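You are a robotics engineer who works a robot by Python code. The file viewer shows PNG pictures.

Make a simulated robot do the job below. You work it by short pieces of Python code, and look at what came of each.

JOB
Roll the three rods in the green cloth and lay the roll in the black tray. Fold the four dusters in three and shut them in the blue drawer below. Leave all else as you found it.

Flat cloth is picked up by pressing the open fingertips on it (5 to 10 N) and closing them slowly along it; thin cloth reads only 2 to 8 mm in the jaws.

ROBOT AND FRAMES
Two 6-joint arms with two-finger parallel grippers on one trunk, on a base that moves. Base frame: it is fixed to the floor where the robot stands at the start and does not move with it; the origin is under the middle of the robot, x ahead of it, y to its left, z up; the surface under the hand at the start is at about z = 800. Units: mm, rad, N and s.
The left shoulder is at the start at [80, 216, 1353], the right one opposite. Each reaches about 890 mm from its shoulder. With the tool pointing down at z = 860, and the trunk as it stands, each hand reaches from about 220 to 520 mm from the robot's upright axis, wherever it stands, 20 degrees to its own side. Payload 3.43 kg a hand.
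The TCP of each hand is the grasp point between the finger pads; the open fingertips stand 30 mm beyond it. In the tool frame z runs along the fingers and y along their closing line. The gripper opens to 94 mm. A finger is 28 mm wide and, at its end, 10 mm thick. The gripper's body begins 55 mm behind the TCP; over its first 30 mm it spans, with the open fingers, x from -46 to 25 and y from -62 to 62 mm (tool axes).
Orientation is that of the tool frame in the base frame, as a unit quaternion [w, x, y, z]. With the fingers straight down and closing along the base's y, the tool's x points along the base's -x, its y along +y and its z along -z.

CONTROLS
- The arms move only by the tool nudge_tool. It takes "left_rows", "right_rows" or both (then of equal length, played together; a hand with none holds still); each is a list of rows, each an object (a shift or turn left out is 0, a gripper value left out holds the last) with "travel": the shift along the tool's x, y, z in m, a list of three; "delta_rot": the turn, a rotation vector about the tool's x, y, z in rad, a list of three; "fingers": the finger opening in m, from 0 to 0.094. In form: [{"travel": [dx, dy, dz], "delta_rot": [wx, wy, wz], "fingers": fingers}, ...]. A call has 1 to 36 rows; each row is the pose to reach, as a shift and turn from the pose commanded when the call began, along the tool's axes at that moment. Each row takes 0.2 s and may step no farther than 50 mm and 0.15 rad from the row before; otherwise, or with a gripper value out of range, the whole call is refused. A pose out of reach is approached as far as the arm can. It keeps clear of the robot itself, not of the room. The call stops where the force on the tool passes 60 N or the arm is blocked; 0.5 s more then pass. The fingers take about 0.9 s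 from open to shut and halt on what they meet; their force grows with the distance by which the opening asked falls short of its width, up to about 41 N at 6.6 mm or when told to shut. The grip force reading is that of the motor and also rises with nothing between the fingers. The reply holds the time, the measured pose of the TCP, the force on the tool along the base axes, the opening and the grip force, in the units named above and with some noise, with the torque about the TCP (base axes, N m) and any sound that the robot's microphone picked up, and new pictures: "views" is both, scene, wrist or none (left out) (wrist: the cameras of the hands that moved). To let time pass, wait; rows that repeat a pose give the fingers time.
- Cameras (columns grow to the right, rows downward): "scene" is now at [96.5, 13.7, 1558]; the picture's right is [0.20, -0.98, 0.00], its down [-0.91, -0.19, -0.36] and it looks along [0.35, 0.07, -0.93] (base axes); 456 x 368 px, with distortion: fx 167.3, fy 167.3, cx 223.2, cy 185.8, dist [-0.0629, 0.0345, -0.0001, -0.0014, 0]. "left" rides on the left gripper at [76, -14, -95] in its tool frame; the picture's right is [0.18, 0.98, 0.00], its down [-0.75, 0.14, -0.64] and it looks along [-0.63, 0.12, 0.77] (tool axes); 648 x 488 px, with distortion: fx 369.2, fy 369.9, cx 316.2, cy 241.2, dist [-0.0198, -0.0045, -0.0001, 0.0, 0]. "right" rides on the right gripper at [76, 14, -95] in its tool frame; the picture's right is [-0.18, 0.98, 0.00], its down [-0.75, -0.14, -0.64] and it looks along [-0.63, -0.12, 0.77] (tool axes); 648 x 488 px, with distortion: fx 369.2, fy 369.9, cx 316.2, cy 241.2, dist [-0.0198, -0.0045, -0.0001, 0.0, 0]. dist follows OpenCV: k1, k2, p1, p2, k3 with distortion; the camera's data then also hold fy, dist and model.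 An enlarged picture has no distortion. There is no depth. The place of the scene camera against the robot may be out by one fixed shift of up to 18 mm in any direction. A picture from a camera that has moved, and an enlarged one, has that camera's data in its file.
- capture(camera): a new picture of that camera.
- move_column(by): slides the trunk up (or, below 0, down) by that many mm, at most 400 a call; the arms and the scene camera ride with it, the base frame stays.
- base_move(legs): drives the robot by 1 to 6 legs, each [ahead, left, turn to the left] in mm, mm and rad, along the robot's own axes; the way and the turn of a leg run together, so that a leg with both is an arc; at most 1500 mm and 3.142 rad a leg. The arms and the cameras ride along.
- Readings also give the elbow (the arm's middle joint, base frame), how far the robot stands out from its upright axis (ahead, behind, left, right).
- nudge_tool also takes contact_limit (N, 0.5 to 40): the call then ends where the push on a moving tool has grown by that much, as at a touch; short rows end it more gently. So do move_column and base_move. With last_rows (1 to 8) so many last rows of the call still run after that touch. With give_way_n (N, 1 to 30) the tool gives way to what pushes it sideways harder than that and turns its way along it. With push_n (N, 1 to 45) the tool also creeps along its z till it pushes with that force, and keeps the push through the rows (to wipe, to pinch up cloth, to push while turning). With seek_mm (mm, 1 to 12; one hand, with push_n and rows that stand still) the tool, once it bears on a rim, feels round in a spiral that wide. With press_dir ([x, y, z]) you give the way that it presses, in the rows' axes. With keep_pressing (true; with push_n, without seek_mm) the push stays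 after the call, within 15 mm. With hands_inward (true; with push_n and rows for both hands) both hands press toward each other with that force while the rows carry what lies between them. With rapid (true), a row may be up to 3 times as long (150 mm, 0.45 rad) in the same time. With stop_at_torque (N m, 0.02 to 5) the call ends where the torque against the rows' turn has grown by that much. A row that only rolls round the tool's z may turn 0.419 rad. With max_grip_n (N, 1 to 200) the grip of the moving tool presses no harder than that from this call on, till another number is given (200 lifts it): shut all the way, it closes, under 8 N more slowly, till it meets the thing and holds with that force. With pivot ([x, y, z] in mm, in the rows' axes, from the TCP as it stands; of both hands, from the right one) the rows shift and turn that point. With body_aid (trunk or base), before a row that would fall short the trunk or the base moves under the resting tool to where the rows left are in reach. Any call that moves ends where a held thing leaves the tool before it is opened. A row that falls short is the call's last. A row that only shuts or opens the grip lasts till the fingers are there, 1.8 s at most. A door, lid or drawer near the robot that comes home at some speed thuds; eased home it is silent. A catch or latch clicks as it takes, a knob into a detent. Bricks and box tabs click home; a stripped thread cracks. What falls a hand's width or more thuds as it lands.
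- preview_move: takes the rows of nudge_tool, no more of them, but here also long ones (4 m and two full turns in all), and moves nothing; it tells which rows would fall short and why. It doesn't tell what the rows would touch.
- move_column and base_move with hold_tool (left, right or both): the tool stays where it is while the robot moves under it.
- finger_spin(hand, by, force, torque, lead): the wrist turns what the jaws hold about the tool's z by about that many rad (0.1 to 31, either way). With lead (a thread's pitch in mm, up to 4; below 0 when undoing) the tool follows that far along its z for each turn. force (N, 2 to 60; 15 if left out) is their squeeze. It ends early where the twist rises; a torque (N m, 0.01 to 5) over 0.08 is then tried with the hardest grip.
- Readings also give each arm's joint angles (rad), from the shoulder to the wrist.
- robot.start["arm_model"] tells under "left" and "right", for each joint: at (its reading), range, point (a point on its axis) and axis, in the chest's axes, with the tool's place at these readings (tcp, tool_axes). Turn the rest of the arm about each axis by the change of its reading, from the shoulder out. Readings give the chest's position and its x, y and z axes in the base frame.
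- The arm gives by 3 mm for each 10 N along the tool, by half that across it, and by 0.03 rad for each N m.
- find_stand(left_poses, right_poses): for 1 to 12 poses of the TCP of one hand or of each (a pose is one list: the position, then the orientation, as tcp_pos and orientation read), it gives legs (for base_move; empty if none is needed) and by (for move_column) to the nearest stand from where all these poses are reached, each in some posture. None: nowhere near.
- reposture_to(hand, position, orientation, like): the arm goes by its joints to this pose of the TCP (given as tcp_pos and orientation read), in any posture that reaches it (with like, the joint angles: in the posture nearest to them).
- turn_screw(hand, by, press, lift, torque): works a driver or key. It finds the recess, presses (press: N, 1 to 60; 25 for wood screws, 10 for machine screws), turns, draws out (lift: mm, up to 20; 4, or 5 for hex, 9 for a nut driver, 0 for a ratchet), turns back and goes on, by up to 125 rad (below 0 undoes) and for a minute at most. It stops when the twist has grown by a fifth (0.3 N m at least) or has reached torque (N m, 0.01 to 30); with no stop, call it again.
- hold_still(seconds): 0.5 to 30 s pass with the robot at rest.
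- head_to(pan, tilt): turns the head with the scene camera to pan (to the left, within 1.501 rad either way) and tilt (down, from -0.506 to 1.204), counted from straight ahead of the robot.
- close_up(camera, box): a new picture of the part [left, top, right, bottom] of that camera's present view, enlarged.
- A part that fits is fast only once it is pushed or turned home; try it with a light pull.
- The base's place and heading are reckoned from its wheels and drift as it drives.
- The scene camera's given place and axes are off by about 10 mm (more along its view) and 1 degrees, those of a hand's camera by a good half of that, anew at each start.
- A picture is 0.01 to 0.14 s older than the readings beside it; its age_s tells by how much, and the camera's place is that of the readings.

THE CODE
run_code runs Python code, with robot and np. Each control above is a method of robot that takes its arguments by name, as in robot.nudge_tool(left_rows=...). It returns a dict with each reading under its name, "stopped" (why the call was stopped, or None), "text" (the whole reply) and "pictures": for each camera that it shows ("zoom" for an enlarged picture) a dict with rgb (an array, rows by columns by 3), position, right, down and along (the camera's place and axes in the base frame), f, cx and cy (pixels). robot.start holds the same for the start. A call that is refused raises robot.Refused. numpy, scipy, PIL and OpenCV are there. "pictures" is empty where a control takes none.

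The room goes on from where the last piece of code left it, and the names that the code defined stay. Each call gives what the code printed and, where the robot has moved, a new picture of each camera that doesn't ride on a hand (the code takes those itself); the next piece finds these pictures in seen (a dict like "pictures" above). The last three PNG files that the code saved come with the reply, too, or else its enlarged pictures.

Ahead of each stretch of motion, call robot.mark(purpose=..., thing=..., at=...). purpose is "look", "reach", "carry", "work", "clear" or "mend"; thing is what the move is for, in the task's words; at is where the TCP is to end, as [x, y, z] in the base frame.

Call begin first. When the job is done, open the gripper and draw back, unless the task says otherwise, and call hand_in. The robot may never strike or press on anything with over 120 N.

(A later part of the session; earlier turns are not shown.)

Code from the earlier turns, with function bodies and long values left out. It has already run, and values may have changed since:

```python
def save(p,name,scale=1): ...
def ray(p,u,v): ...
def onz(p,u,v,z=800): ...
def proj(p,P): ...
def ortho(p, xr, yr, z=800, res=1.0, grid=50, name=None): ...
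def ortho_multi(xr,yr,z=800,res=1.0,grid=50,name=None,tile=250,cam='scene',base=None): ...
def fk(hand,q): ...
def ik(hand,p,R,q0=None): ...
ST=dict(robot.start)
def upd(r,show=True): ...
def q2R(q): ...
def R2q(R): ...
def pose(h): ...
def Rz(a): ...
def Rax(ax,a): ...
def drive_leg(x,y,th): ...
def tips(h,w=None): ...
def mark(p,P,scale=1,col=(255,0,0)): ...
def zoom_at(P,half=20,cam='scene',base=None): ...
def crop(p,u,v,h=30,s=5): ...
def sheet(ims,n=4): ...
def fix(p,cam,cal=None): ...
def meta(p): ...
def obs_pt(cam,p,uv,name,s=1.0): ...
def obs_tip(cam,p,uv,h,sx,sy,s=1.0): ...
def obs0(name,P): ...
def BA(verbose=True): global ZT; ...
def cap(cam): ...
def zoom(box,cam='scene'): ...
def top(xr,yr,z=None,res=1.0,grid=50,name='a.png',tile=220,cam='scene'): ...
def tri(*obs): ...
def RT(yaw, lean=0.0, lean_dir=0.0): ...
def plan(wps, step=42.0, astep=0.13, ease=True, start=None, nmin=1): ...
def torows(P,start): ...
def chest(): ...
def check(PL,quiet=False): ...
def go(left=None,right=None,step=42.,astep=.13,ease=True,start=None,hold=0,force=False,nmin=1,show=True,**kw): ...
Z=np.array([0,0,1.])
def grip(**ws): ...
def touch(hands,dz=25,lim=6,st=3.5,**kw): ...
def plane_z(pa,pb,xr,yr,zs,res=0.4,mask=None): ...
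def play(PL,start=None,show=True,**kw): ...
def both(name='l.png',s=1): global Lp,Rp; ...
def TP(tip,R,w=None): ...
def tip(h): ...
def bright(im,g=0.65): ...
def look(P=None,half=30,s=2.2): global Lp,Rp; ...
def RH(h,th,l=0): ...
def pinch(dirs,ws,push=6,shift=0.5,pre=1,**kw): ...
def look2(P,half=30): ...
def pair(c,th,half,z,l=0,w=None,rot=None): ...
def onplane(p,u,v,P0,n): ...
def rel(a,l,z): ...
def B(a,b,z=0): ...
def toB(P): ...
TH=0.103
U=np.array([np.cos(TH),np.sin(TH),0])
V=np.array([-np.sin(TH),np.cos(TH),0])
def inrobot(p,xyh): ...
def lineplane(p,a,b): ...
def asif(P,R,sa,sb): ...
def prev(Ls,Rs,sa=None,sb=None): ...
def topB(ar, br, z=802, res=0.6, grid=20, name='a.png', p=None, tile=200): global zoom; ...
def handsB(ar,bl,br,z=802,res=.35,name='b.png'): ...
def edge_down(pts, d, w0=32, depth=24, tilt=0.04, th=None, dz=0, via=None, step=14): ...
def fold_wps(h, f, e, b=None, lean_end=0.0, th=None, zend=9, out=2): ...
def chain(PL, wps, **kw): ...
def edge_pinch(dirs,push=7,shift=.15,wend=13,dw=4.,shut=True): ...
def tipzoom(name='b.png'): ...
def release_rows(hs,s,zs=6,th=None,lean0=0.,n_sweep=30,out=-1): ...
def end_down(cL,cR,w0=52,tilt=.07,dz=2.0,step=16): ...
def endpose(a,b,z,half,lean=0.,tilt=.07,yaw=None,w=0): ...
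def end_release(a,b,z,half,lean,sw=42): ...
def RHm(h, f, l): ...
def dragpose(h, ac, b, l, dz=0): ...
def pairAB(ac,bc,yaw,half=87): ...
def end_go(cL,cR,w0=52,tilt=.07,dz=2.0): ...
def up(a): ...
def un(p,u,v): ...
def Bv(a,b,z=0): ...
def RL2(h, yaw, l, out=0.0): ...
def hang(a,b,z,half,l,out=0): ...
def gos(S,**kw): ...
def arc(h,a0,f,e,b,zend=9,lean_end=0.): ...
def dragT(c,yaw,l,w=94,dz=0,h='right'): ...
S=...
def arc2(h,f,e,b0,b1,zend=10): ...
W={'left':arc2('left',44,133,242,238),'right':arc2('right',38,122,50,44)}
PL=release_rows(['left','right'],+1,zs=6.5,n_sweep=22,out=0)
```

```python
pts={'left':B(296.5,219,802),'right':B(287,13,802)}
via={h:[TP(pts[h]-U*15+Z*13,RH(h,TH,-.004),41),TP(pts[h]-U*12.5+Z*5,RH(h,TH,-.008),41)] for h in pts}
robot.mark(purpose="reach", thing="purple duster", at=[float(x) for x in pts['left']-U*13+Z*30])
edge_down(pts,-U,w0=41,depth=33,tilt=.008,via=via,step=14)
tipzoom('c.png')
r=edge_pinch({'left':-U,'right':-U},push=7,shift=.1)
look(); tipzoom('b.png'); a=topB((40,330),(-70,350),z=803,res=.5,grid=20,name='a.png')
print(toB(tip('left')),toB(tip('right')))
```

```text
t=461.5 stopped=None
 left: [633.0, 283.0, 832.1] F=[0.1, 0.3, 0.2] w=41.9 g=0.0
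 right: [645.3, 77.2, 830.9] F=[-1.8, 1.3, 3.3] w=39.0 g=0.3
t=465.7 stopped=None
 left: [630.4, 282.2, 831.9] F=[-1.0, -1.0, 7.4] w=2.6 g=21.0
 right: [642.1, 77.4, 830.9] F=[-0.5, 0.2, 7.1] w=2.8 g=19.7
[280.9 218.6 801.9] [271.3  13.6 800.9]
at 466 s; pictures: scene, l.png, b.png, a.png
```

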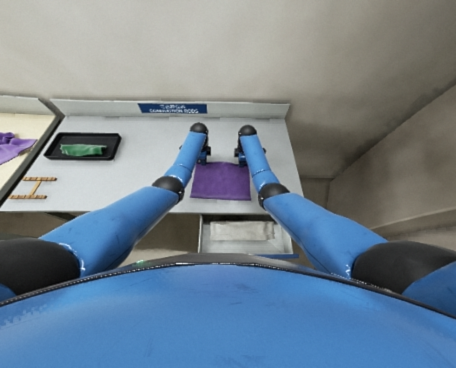

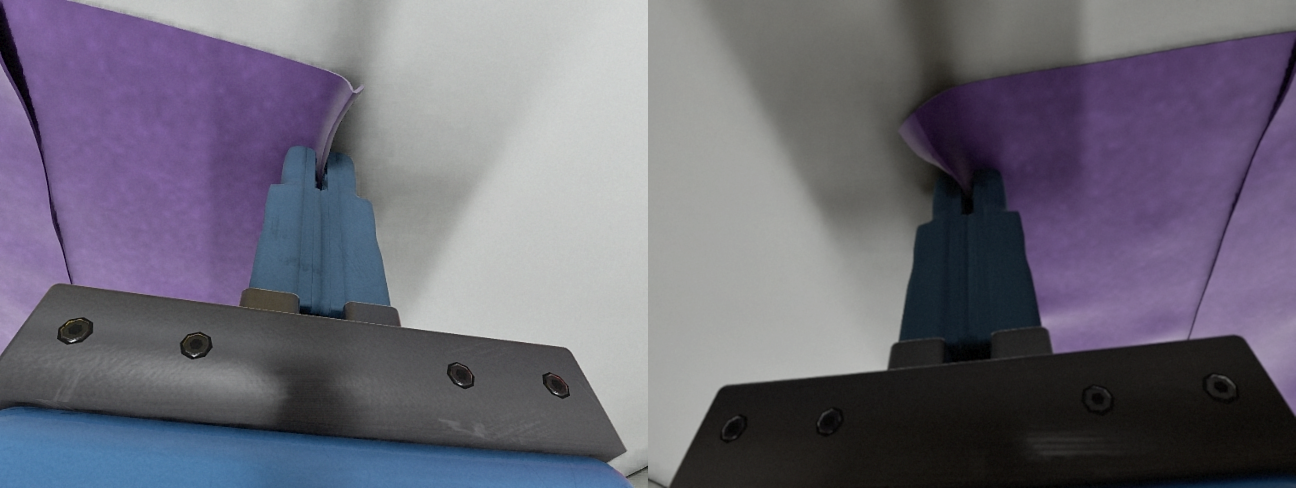

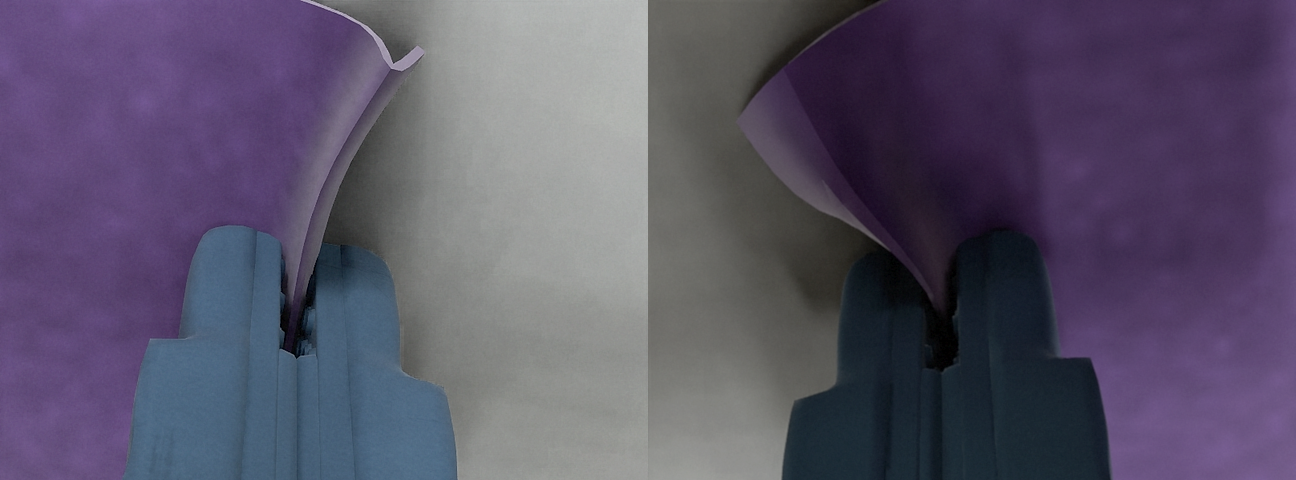

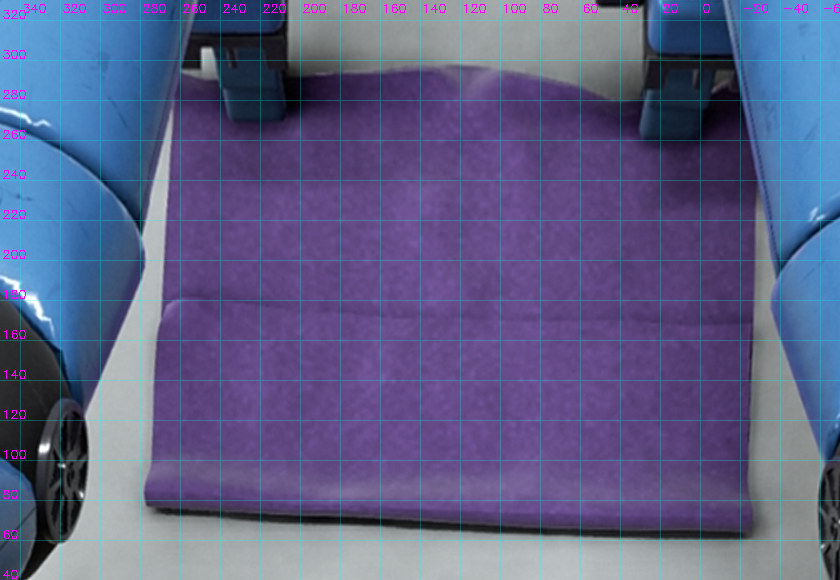

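```python
W={'left':fold_wps('left',195,110,zend=15,out=2,lean_end=.45),'right':fold_wps('right',185,99,zend=15,out=2,lean_end=.45)}
for h in W: W[h]=[(p+V*4*(k+1)/6,R,w) for k,(p,R,w) in enumerate(W[h])]
robot.mark(purpose="work", thing="purple duster", at=[float(x) for x in W['left'][-1][0]])
go(**W,step=18)
look(); a=topB((40,240),(-70,350),z=806,res=.5,grid=20,name='a.png'); handsB((50,220),(170,310),(-60,80),z=806,res=.28)
print(toB(tip('left')),toB(tip('right')))
```

```text
t=469.4 stopped=None
 left: [446.6, 270.0, 841.2] F=[-1.8, -1.0, 0.0] w=2.6 g=20.8
 right: [457.7, 59.2, 841.2] F=[0.2, 0.8, -0.3] w=2.6 g=19.8
[109.7 225.2 814.1] [ 99.   14.6 814.1]
at 469 s; pictures: scene, l.png, a.png, b.png
```

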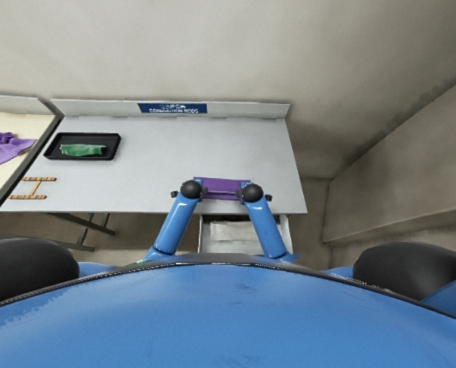

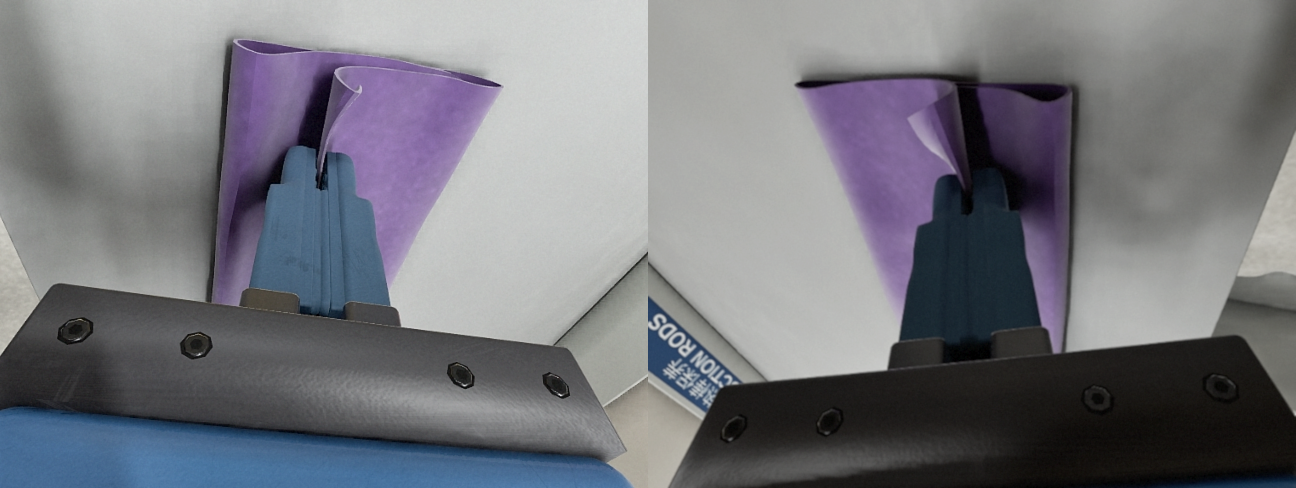

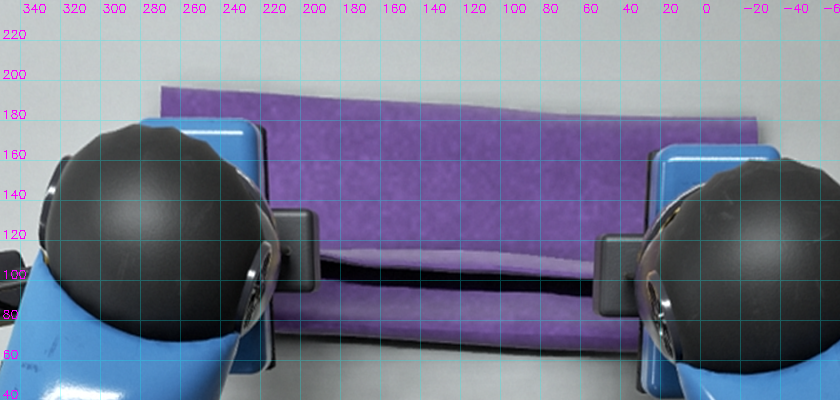

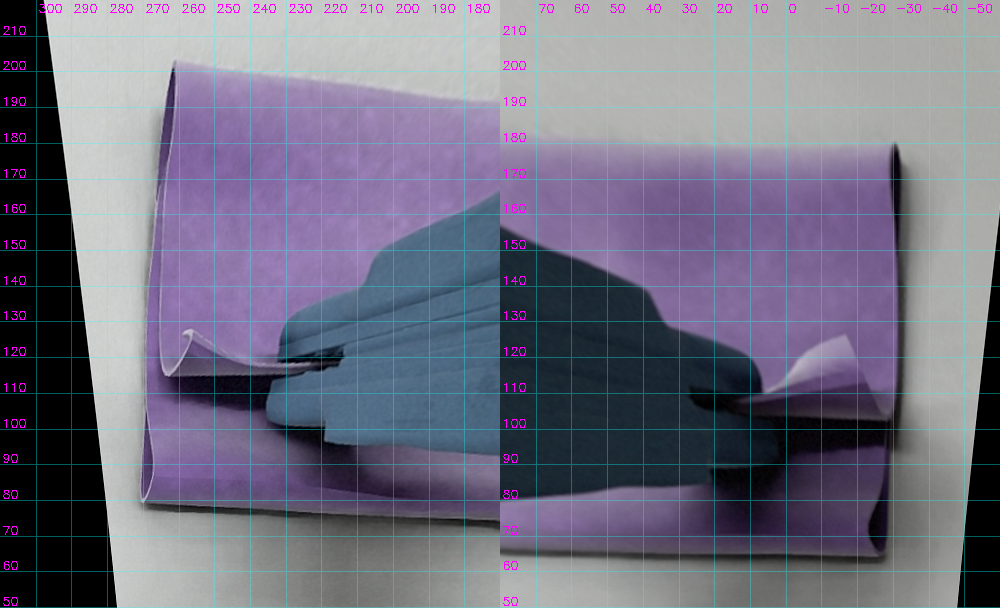

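```python
PL=release_rows(['left','right'],-1,zs=11.5,lean0=.45,n_sweep=30,out=0)
robot.mark(purpose="clear", thing="purple duster", at=[float(x) for x in PL['left'][-1][0]])
print(check(PL)); play(PL)
look(); a=topB((40,240),(-70,350),z=806,res=.5,grid=20,name='a.png'); handsB((50,220),(170,310),(-60,80),z=806,res=.28)
print(toB(tip('left')),toB(tip('right')))
```

```text
True
t=471.6 stopped=None
 left: [405.5, 266.3, 859.0] F=[-0.3, 0.0, -0.1] w=38.6 g=0.0
 right: [417.2, 54.7, 859.0] F=[-1.7, 1.4, -1.9] w=38.6 g=0.0
[ 55.6 225.7 829. ] [ 45.4  14.1 829. ]
at 472 s; pictures: scene, l.png, a.png, b.png
```

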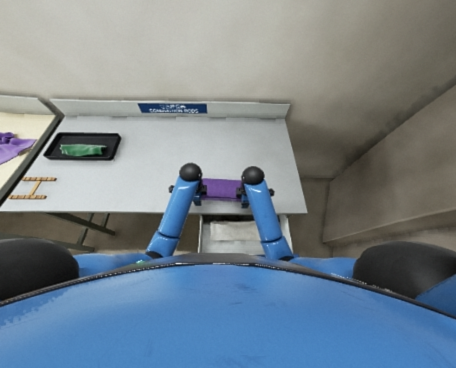

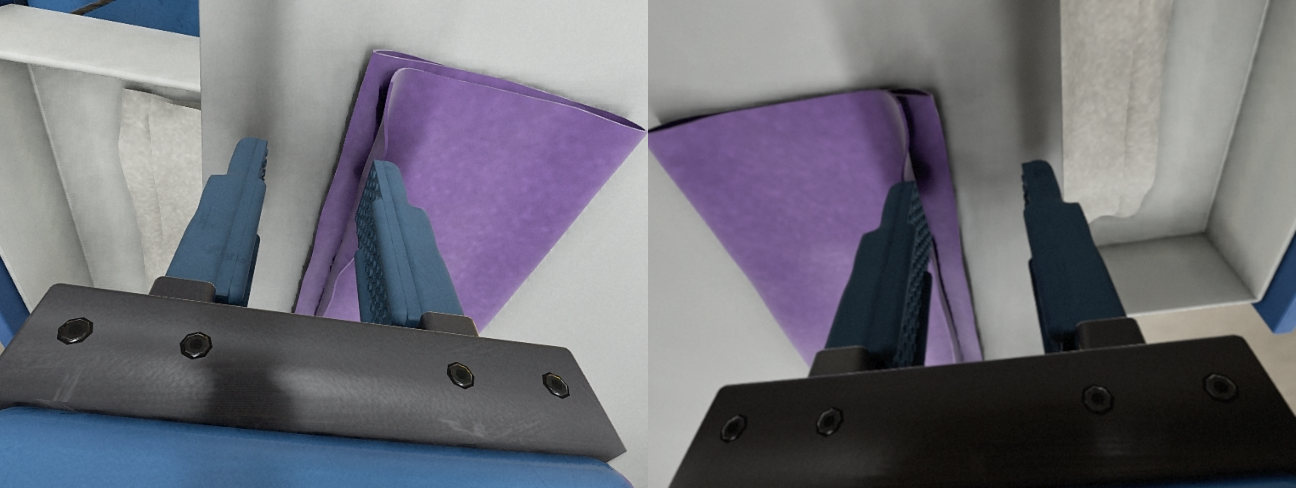

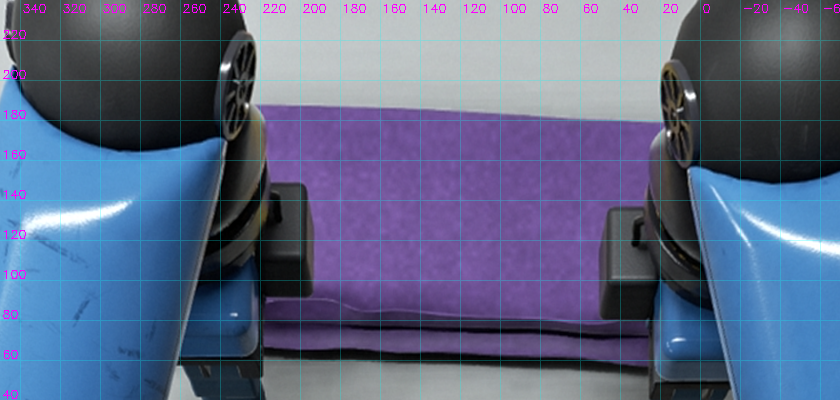

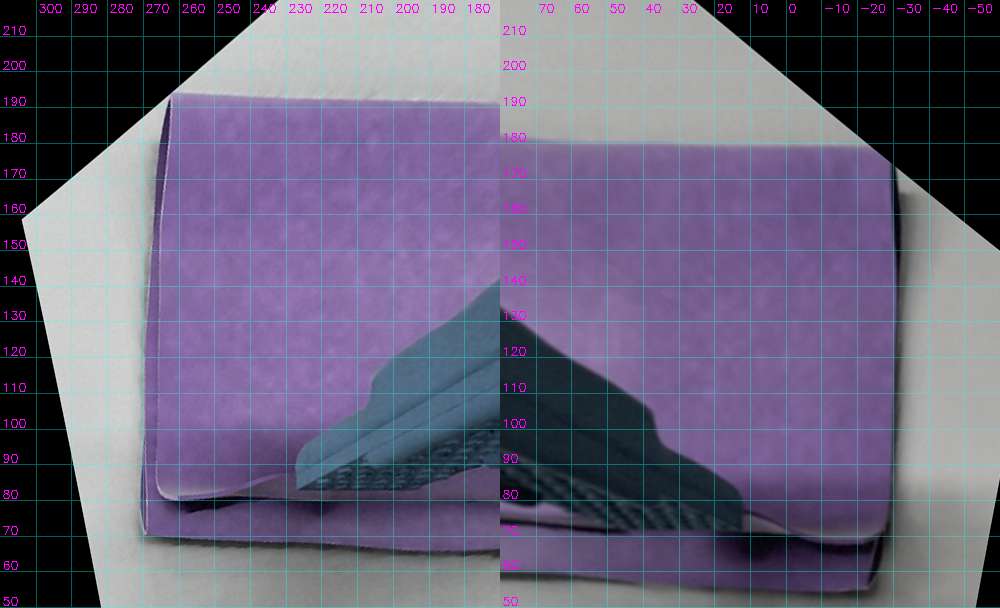

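```python
robot.mark(purpose="reach", thing="purple duster", at=[float(x) for x in B(130,250,834)])
dS,thS,W=end_go(B(129,250,802),B(116,-12,802))
look(); handsB((40,210),(190,320),(-70,60),z=804,res=.27,name='c.png')
go(**W,step=8)
edge_pinch({'left':-dS,'right':dS},push=7,shift=.5,wend=14,shut=False)
look(); tipzoom('b.png')
print(toB(tip('left')),toB(tip('right')),ST['left_grip_width'],ST['right_grip_width'])
```

```text
t=475.6 stopped=None
 left: [476.6, 299.8, 833.3] F=[-0.2, -0.7, 0.5] w=51.6 g=0.1
 right: [489.4, 33.6, 833.1] F=[-0.3, 2.7, -0.1] w=51.6 g=0.1
  >> ['stopped in row 13 (left hand): the held thing left the tool; the commanded pose is now the measured one']
[128.9 230.5 803.3] [117.    7.5 802.5] 13.3 14.2
at 479 s; pictures: scene, c.png, l.png, b.png
```

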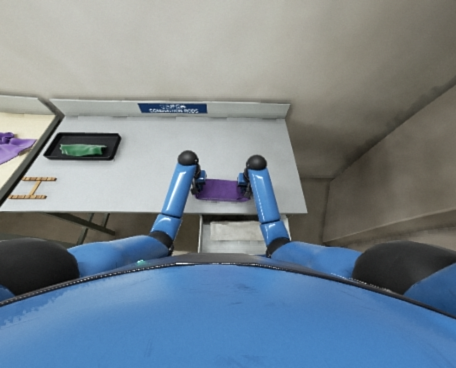

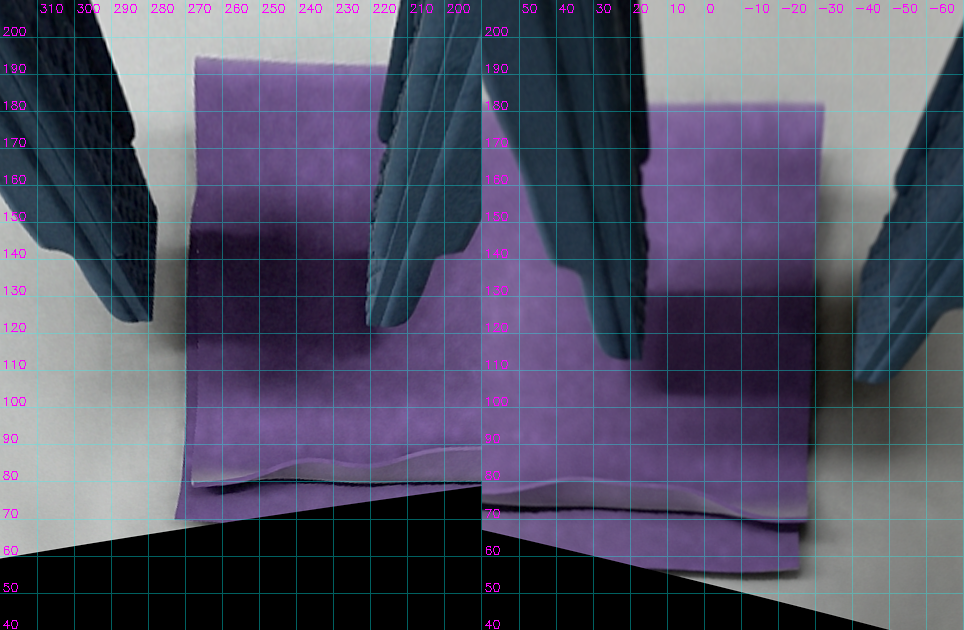

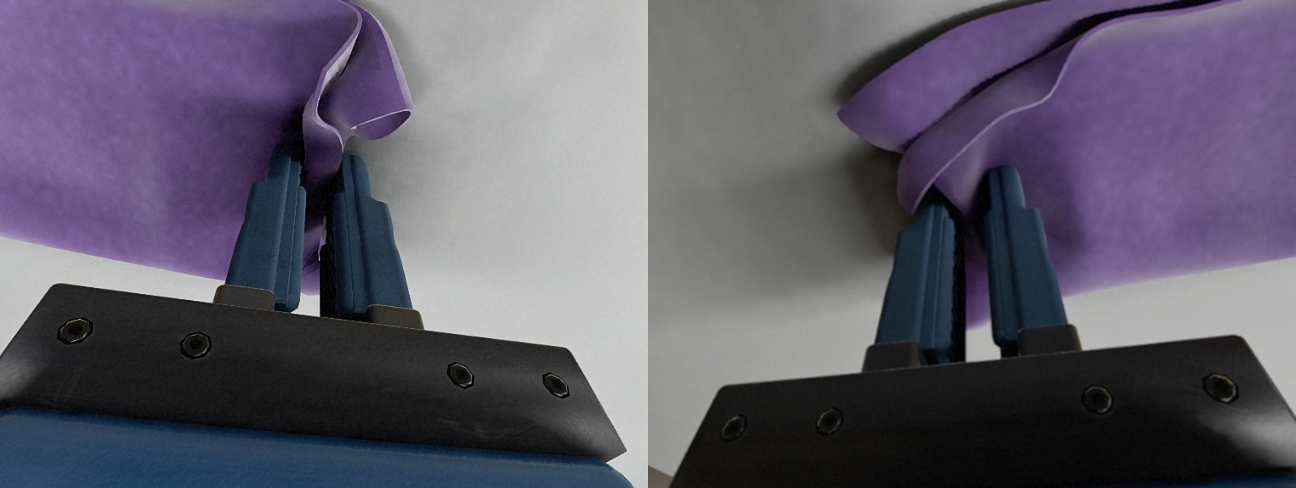

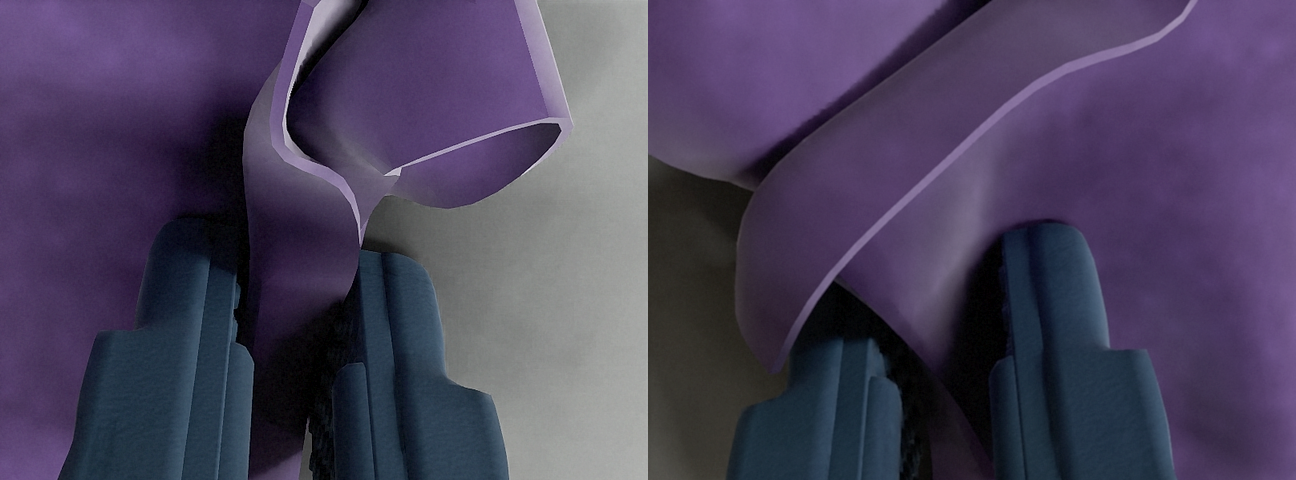

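```python
grip(left=0,right=0,max_grip_n=35)
pL,RL=pose('left'); pR,RR=pose('right')
robot.mark(purpose="carry", thing="purple duster", at=[float(x) for x in B(-45,120,712)])
go(left=[(pL+Z*35+dS*3,RL,0)],right=[(pR+Z*35-dS*3,RR,0)],step=16)
look(); z=zoom([175,150,270,215]); save(bright(z['rgb'],.7),'a.png',1.8)
print(toB(tip('left')),toB(tip('right')))
```

```text
t=480.1 stopped=None
 left: [477.8, 280.8, 833.5] F=[-0.4, 0.6, 2.8] w=9.3 g=29.5
 right: [488.2, 53.5, 832.8] F=[-0.8, 3.3, 2.5] w=7.0 g=34.5
t=481.3 stopped=None
 left: [477.4, 283.3, 867.5] F=[-0.2, -2.0, -1.2] w=8.7 g=29.7
 right: [489.0, 50.8, 866.3] F=[-1.2, 2.9, -2.1] w=7.0 g=34.0
[128.7 233.  837.6] [116.7   5.  836.4]
at 482 s; pictures: scene, l.png, a.png
```

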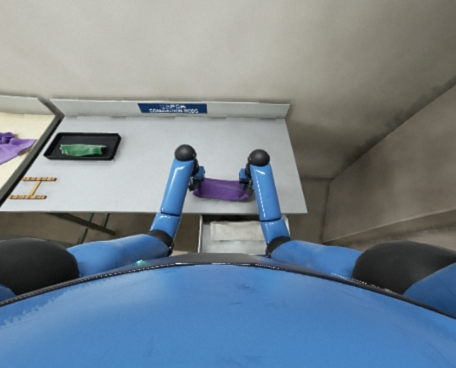

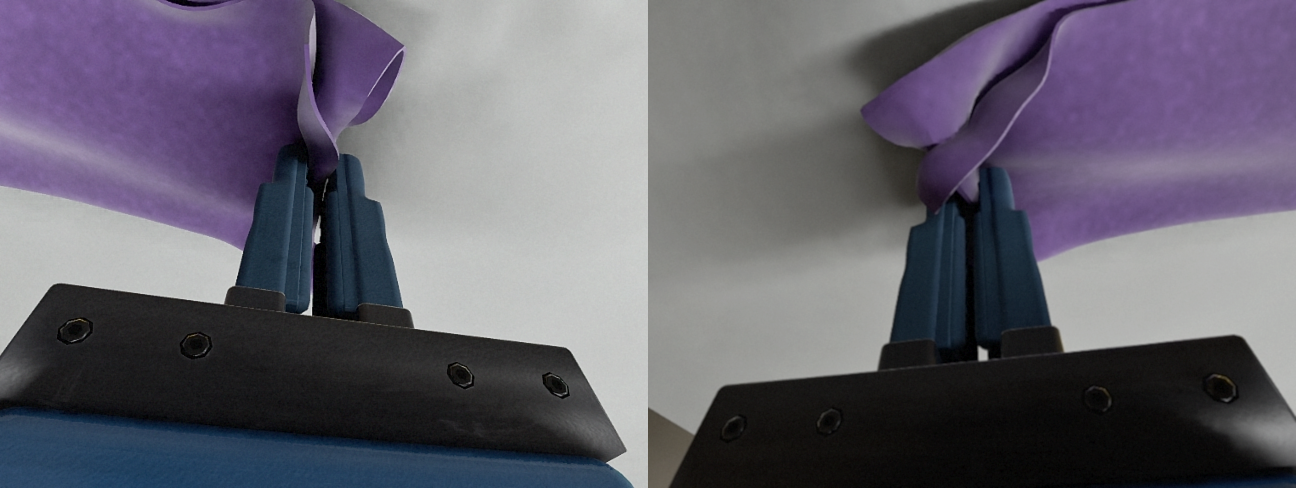

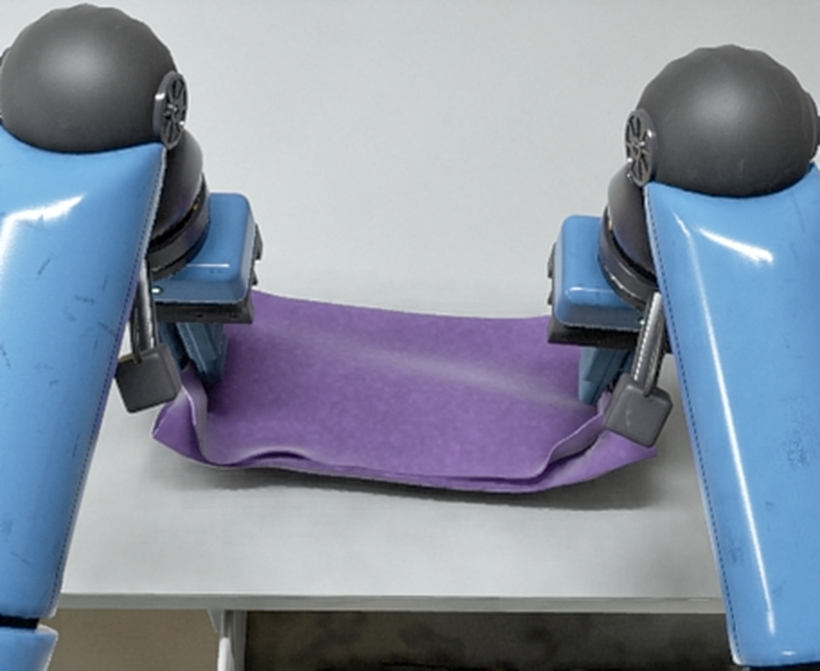

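```python
half=np.linalg.norm((tip('left')-tip('right'))[:2])/2+.5; print(half)
S=[endpose(30,95,850,half,0.04,yaw=TH-.02),endpose(-66,42,846,half,0.05),endpose(-82,8,795,half,0.08,tilt=.05),endpose(-62,5,742,half,0.15,tilt=.04),endpose(-46,5,718,half,0.16,tilt=.04)]
gos(S,step=30)
look()
z=zoom([185,200,300,265]); save(bright(z['rgb'],.7),'b.png',1.8)
```

```text
114.6773315145911
t=485.4 stopped=None
 left: [310.6, 151.0, 747.4] F=[-0.7, -1.8, -0.9] w=8.7 g=30.4
 right: [333.7, -80.0, 748.1] F=[-1.1, 1.6, -0.9] w=7.0 g=34.1
at 485 s; pictures: scene, l.png, b.png
```

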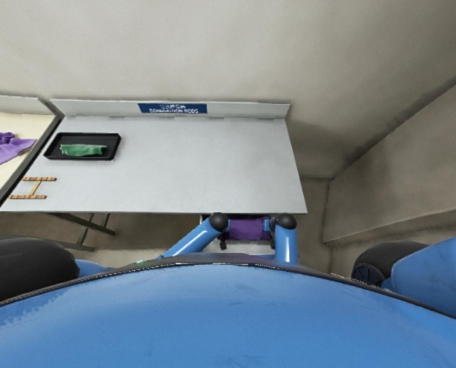

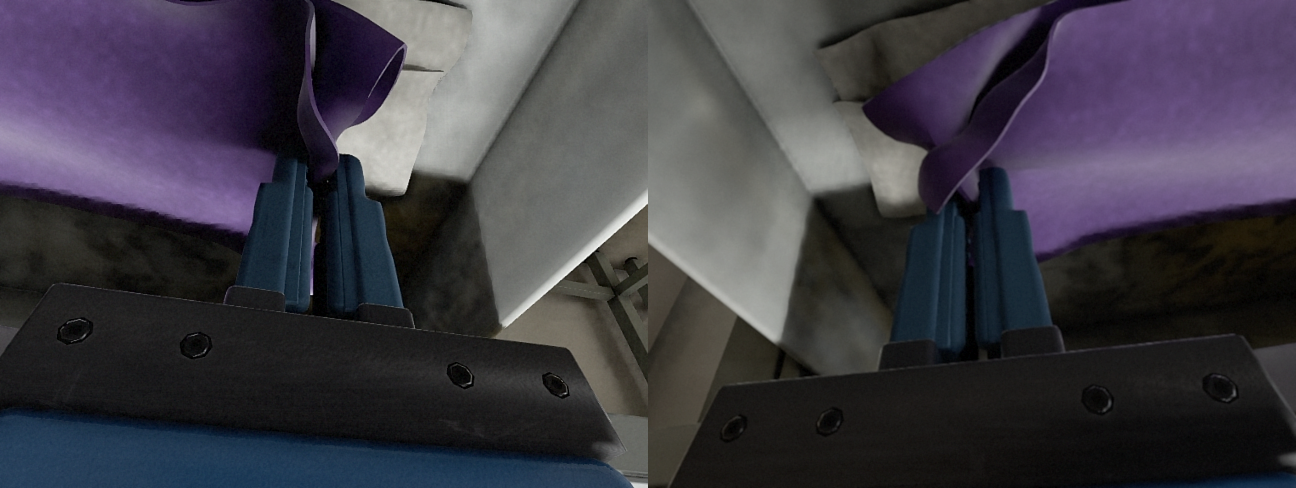

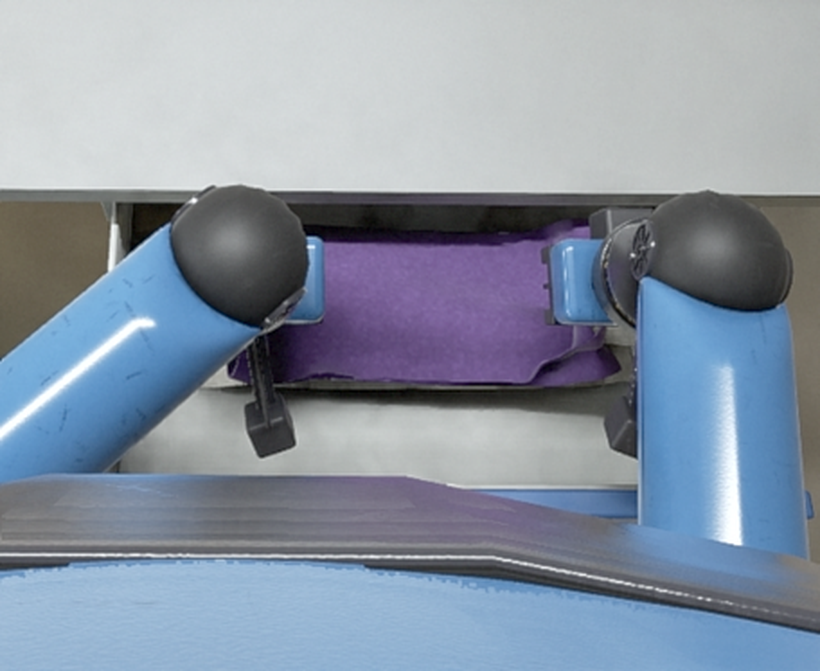

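```python
gos([endpose(-45,5,696,half,0.16,tilt=.04),endpose(-44,5,677,half,0.16,tilt=.04)],step=12)
robot.mark(purpose="clear", thing="purple duster", at=[float(x) for x in B(-55,150,760)])
seq=[(1,1,14,.04),(6,2,26,.02),(13,3,36,.01),(22,4,38,0),(31,4,38,0),(38,6,38,0),(40,20,38,0)]
S=[endpose(-44,5,677+dz,half+u,.16,t,w=w) for u,dz,w,t in seq]
PL={h:[s[h] for s in S] for h in('left','right')}
S=[endpose(-54,8,735,half+26,.16,0,w=38)]
PL=chain(PL,{h:[s[h] for s in S] for h in PL},step=25)
print(check(PL)); play(PL)
look()
z=zoom([185,200,300,265]); save(bright(z['rgb'],.7),'b.png',1.8)
handsB((-130,50),(20,220),(-210,-10),z=675,res=.33,name='c.png')
```

```text
t=486.9 stopped=None
 left: [312.5, 151.6, 706.3] F=[-0.7, -1.7, -0.4] w=8.7 g=30.6
 right: [336.3, -78.6, 706.1] F=[-1.0, 2.1, -1.7] w=7.0 g=33.7
True
t=489.3 stopped=None
 left: [300.2, 177.9, 765.2] F=[0.7, -0.5, -1.2] w=38.8 g=0.0
 right: [329.3, -102.9, 765.1] F=[-0.7, 1.5, -1.1] w=37.5 g=0.2
at 489 s; pictures: scene, l.png, b.png, c.png
```

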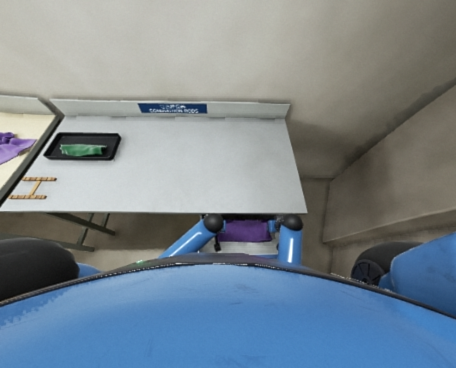

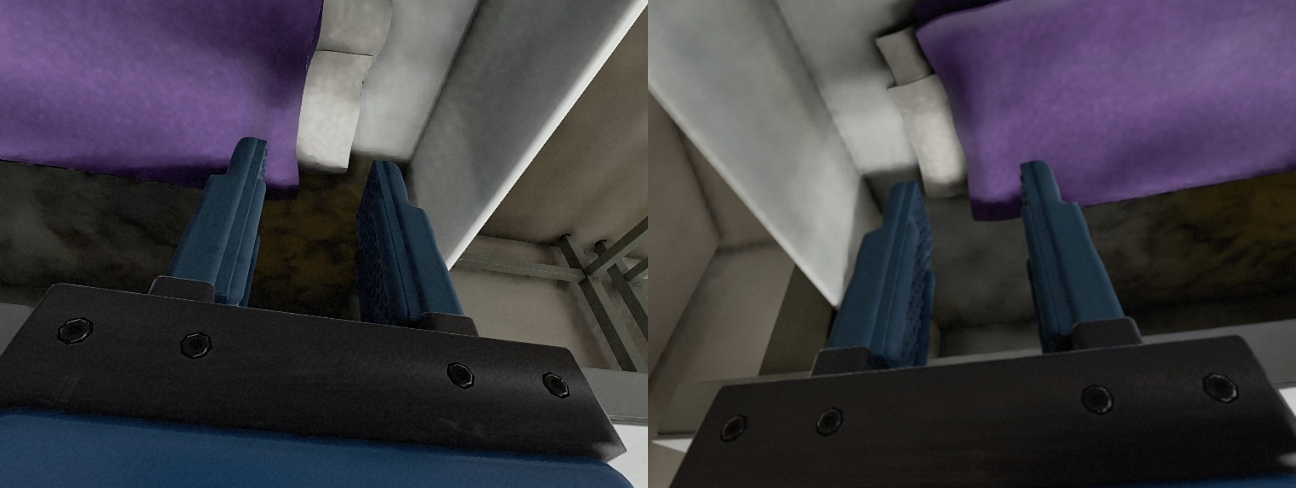

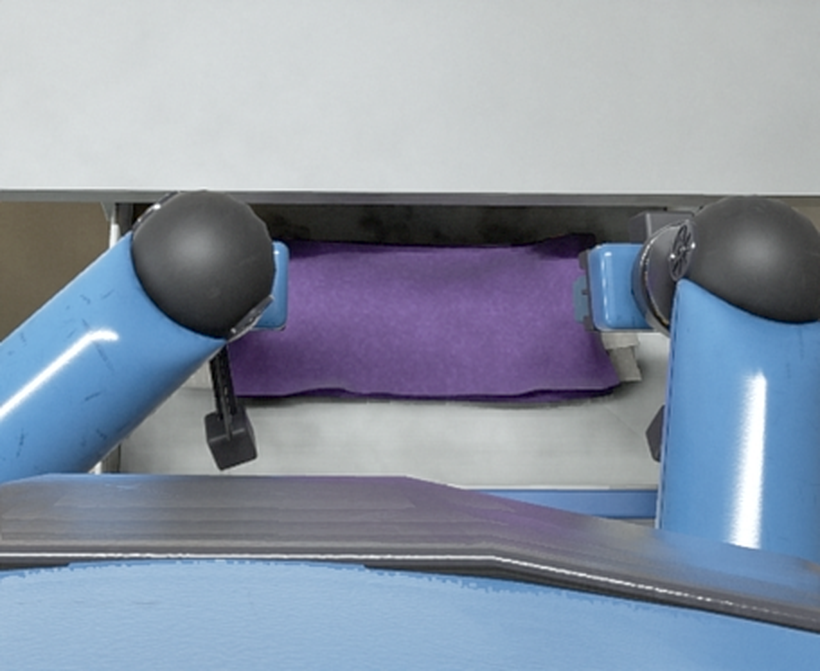

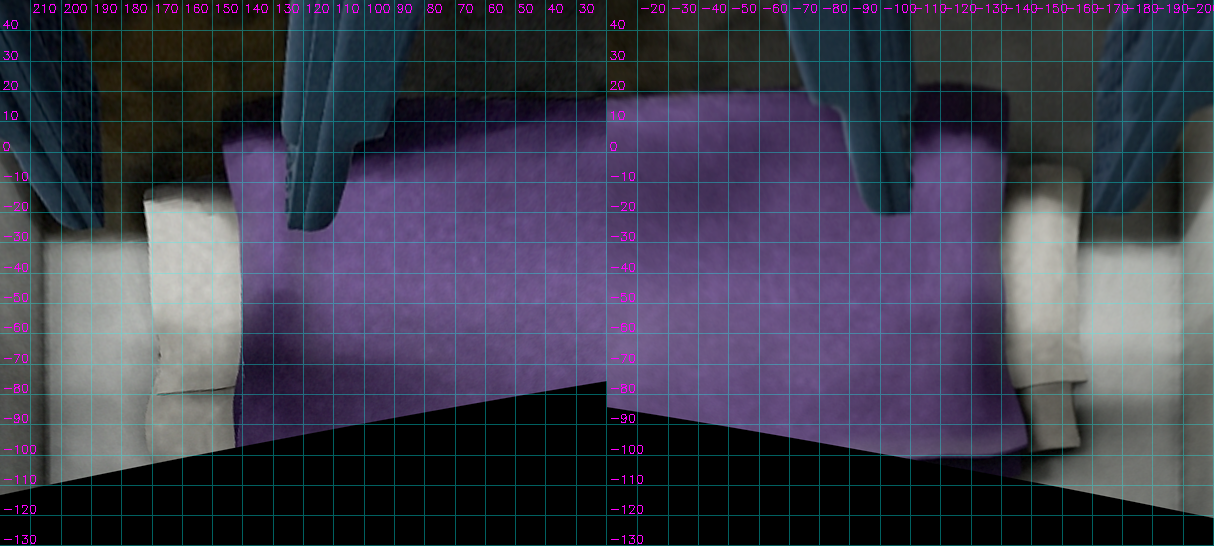

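```python
print(ST['robot x, y, heading'], toB(np.r_[ST['robot x, y, heading'][:2],0]))
for sa,sb,bb,l in((-540,129,-60,.8),(-560,129,-60,.9),(-585,129,-60,.9),(-560,129,-30,.8),(-560,170,-20,.9),(-585,195,0,1.0)):
    Ss=[TP(B(-240,bb-30,790),RHm('right',.7,.5))[:2],TP(B(-230,bb,728),RH('right',TH,l))[:2],TP(B(-100,bb,728),RH('right',TH,l))[:2],TP(B(10,bb,728),RH('right',TH,l))[:2]]
    print(sa,sb,bb,l,prev(None,Ss,sa,sb))
```

```text
[6.4, 125.7, 0.102] [-355.9  127.     0. ]
-540 129 -60 0.8 every row is in reach
-560 129 -60 0.9 every row is in reach
-585 129 -60 0.9 every row is in reach
-560 129 -30 0.8 every row is in reach
-560 170 -20 0.9 every row is in reach
-585 195 0 1.0 every row is in reach
at 489 s; pictures: scene
```

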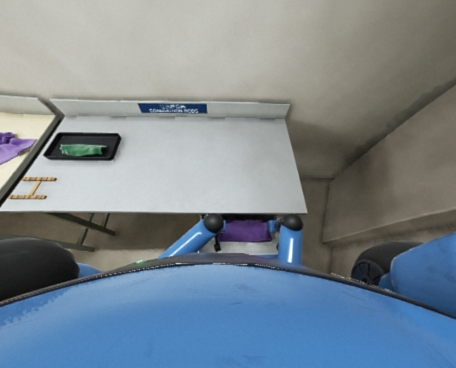

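```python
robot.mark(purpose="clear", thing="blue drawer", at=[float(x) for x in B(-45,-100,850)])
W={'left':[TP(B(-62,156,780),RT(TH,.14,TH),38),TP(B(-48,190,832),RT(TH,.16,TH),40)],
   'right':[TP(B(-60,-120,780),RHm('right',.12,.16),30),TP(B(-42,-100,826),RHm('right',.5,.3),13)]}
print(prev([w[:2] for w in W['left']],[w[:2] for w in W['right']]))
go(**W,step=35)
a=topB((-190,60),(-220,230),z=675,res=.5,grid=20,name='a.png')
robot.mark(purpose="reach", thing="blue drawer", at=[float(x) for x in B(-235,-45,748)])
r=robot.base_move(legs=[[-204,0,0]]); upd(r)
print(ST['robot x, y, heading'],toB(tip('left')),toB(tip('right')))
z=zoom([180,140,300,230]); save(bright(z['rgb'],.75),'b.png',2)
```

```text
every row is in reach
t=491.2 stopped=None
 left: [301.6, 220.1, 860.6] F=[-1.1, -0.7, -1.3] w=38.8 g=0.0
 right: [333.1, -68.4, 854.7] F=[-1.3, 0.1, -1.0] w=14.6 g=0.0
t=493.4 stopped=None
 left: [102.6, 197.8, 861.2] F=[-0.7, -0.4, -0.4] w=38.8 g=0.0
 right: [133.1, -90.8, 854.7] F=[-1.3, 0.7, -0.8] w=14.6 g=0.0
[-184.1, 102.2, 0.104] [-248.   188.6  831.6] [-243.3 -101.4  826. ]
at 493 s; pictures: scene, a.png, b.png
```

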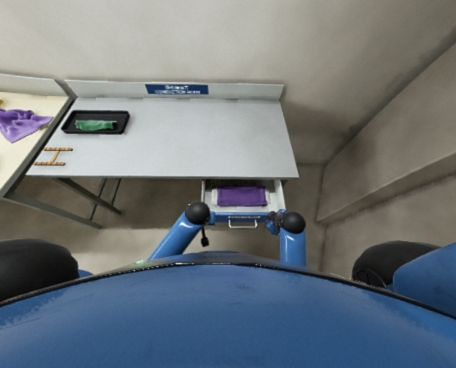

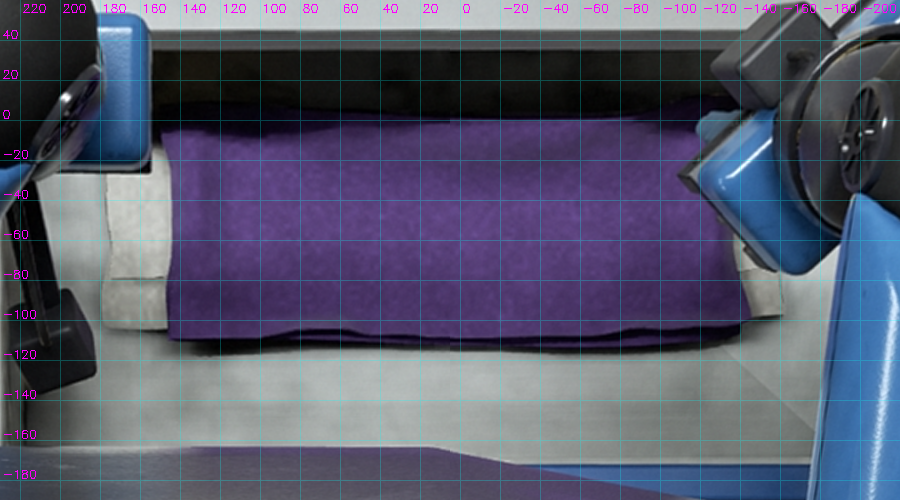

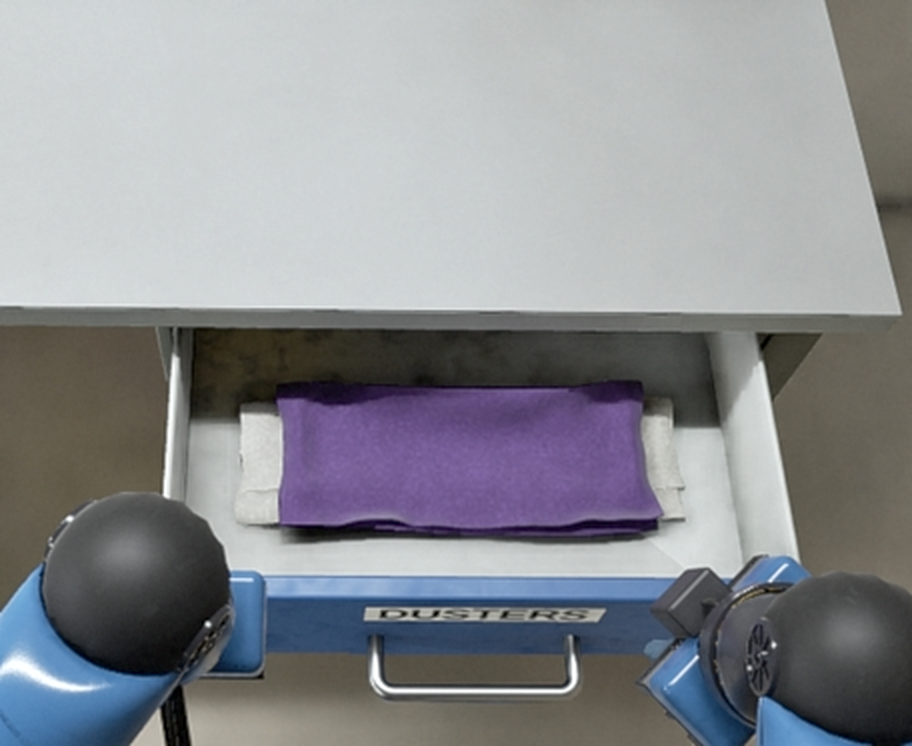

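```python
print('panel top',[toB(onz(z,u/2,v/2,763)).round() for u,v in[(300,577),(300,597),(620,580),(620,600)]])
print('bar',[toB(onz(z,u/2,v/2,680)).round() for u,v in[(375,685),(475,692),(575,685),(375,640),(575,640)]])
print('bench edge',[toB(onz(z,u/2,v/2,800)).round() for u,v in[(200,309),(700,313)]])
print(ST['chest position'])
```

```text
panel top [array([-182.,  128.,  763.]), array([-195.,  127.,  763.]), array([-182.,  -85.,  763.]), array([-196.,  -84.,  763.])]
bar [array([-233.,   74.,  680.]), array([-237.,    4.,  680.]), array([-232.,  -67.,  680.]), array([-200.,   74.,  680.]), array([-200.,  -70.,  680.])]
bench edge [array([  2., 200., 800.]), array([   2., -153.,  800.])]
[-188.0, 103.2, 1352.1]
at 493 s; pictures: none, as the robot has not moved
```

```python
upd(robot.capture(camera='scene')) if False else None
print(toB(tip('left')),toB(tip('right')))
Rpush=RH('right',TH,.85)
W=[TP(B(-240,-72,778),RHm('right',.85,.6),13),TP(B(-228,-50,736),Rpush,13),TP(B(-215,-48,730),Rpush,13)]
print(prev(None,[w[:2] for w in W]+[TP(B(4,-48,730),Rpush)[:2]]))
robot.mark(purpose="reach", thing="blue drawer", at=[float(x) for x in W[-1][0]])
go(right=W,step=25)
look(); print(toB(tip('right')))
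```

```text
[-248.   188.6  831.6] [-243.3 -101.4  826. ]
every row is in reach
t=495.8 stopped=None
 left: [103.3, 198.1, 861.0] F=[-0.2, -0.3, -0.7] w=38.8 g=0.1
 right: [142.8, -35.5, 749.4] F=[-1.6, 0.9, -1.8] w=14.6 g=0.0
[-214.3  -47.4  729.5]
at 496 s; pictures: scene, l.png
```

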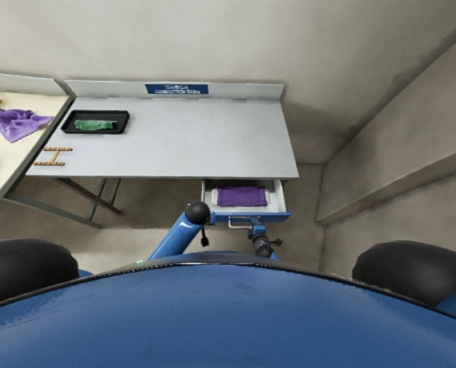

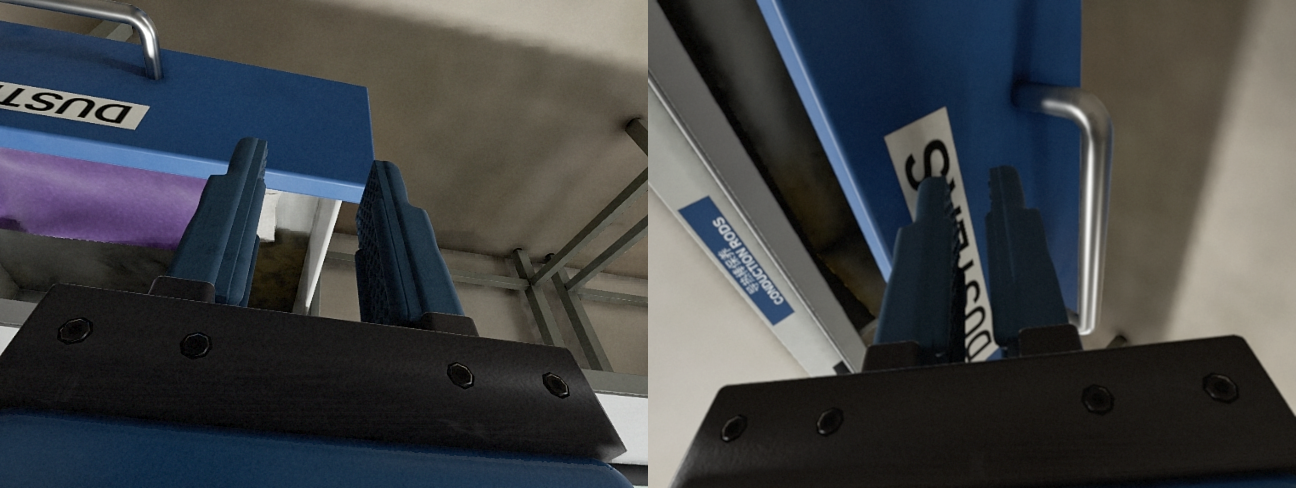

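```python
robot.mark(purpose="work", thing="blue drawer", at=[float(x) for x in TP(B(1,-48,730),Rpush)[0]])
aa=np.r_[-214+np.cumsum([4,5,7,10,13]+[15]*8+[12,9,7,5])]
print(aa[-1])
PL={'right':[TP(B(a,-48,730),Rpush,13) for a in aa]}
print(check(PL)); r=play(PL)
print(toB(tip('right')))
look(); z=zoom([185,150,305,225]); save(bright(z['rgb'],.75),'b.png',2)
```

```text
-22
True
t=499.5 stopped=None
 left: [102.3, 198.1, 861.4] F=[-0.3, -1.0, -1.3] w=38.8 g=0.2
 right: [329.0, -16.8, 750.8] F=[-12.8, 1.4, 0.2] w=13.8 g=0.0
[-27.3 -48.  730.8]
at 500 s; pictures: scene, l.png, b.png
```

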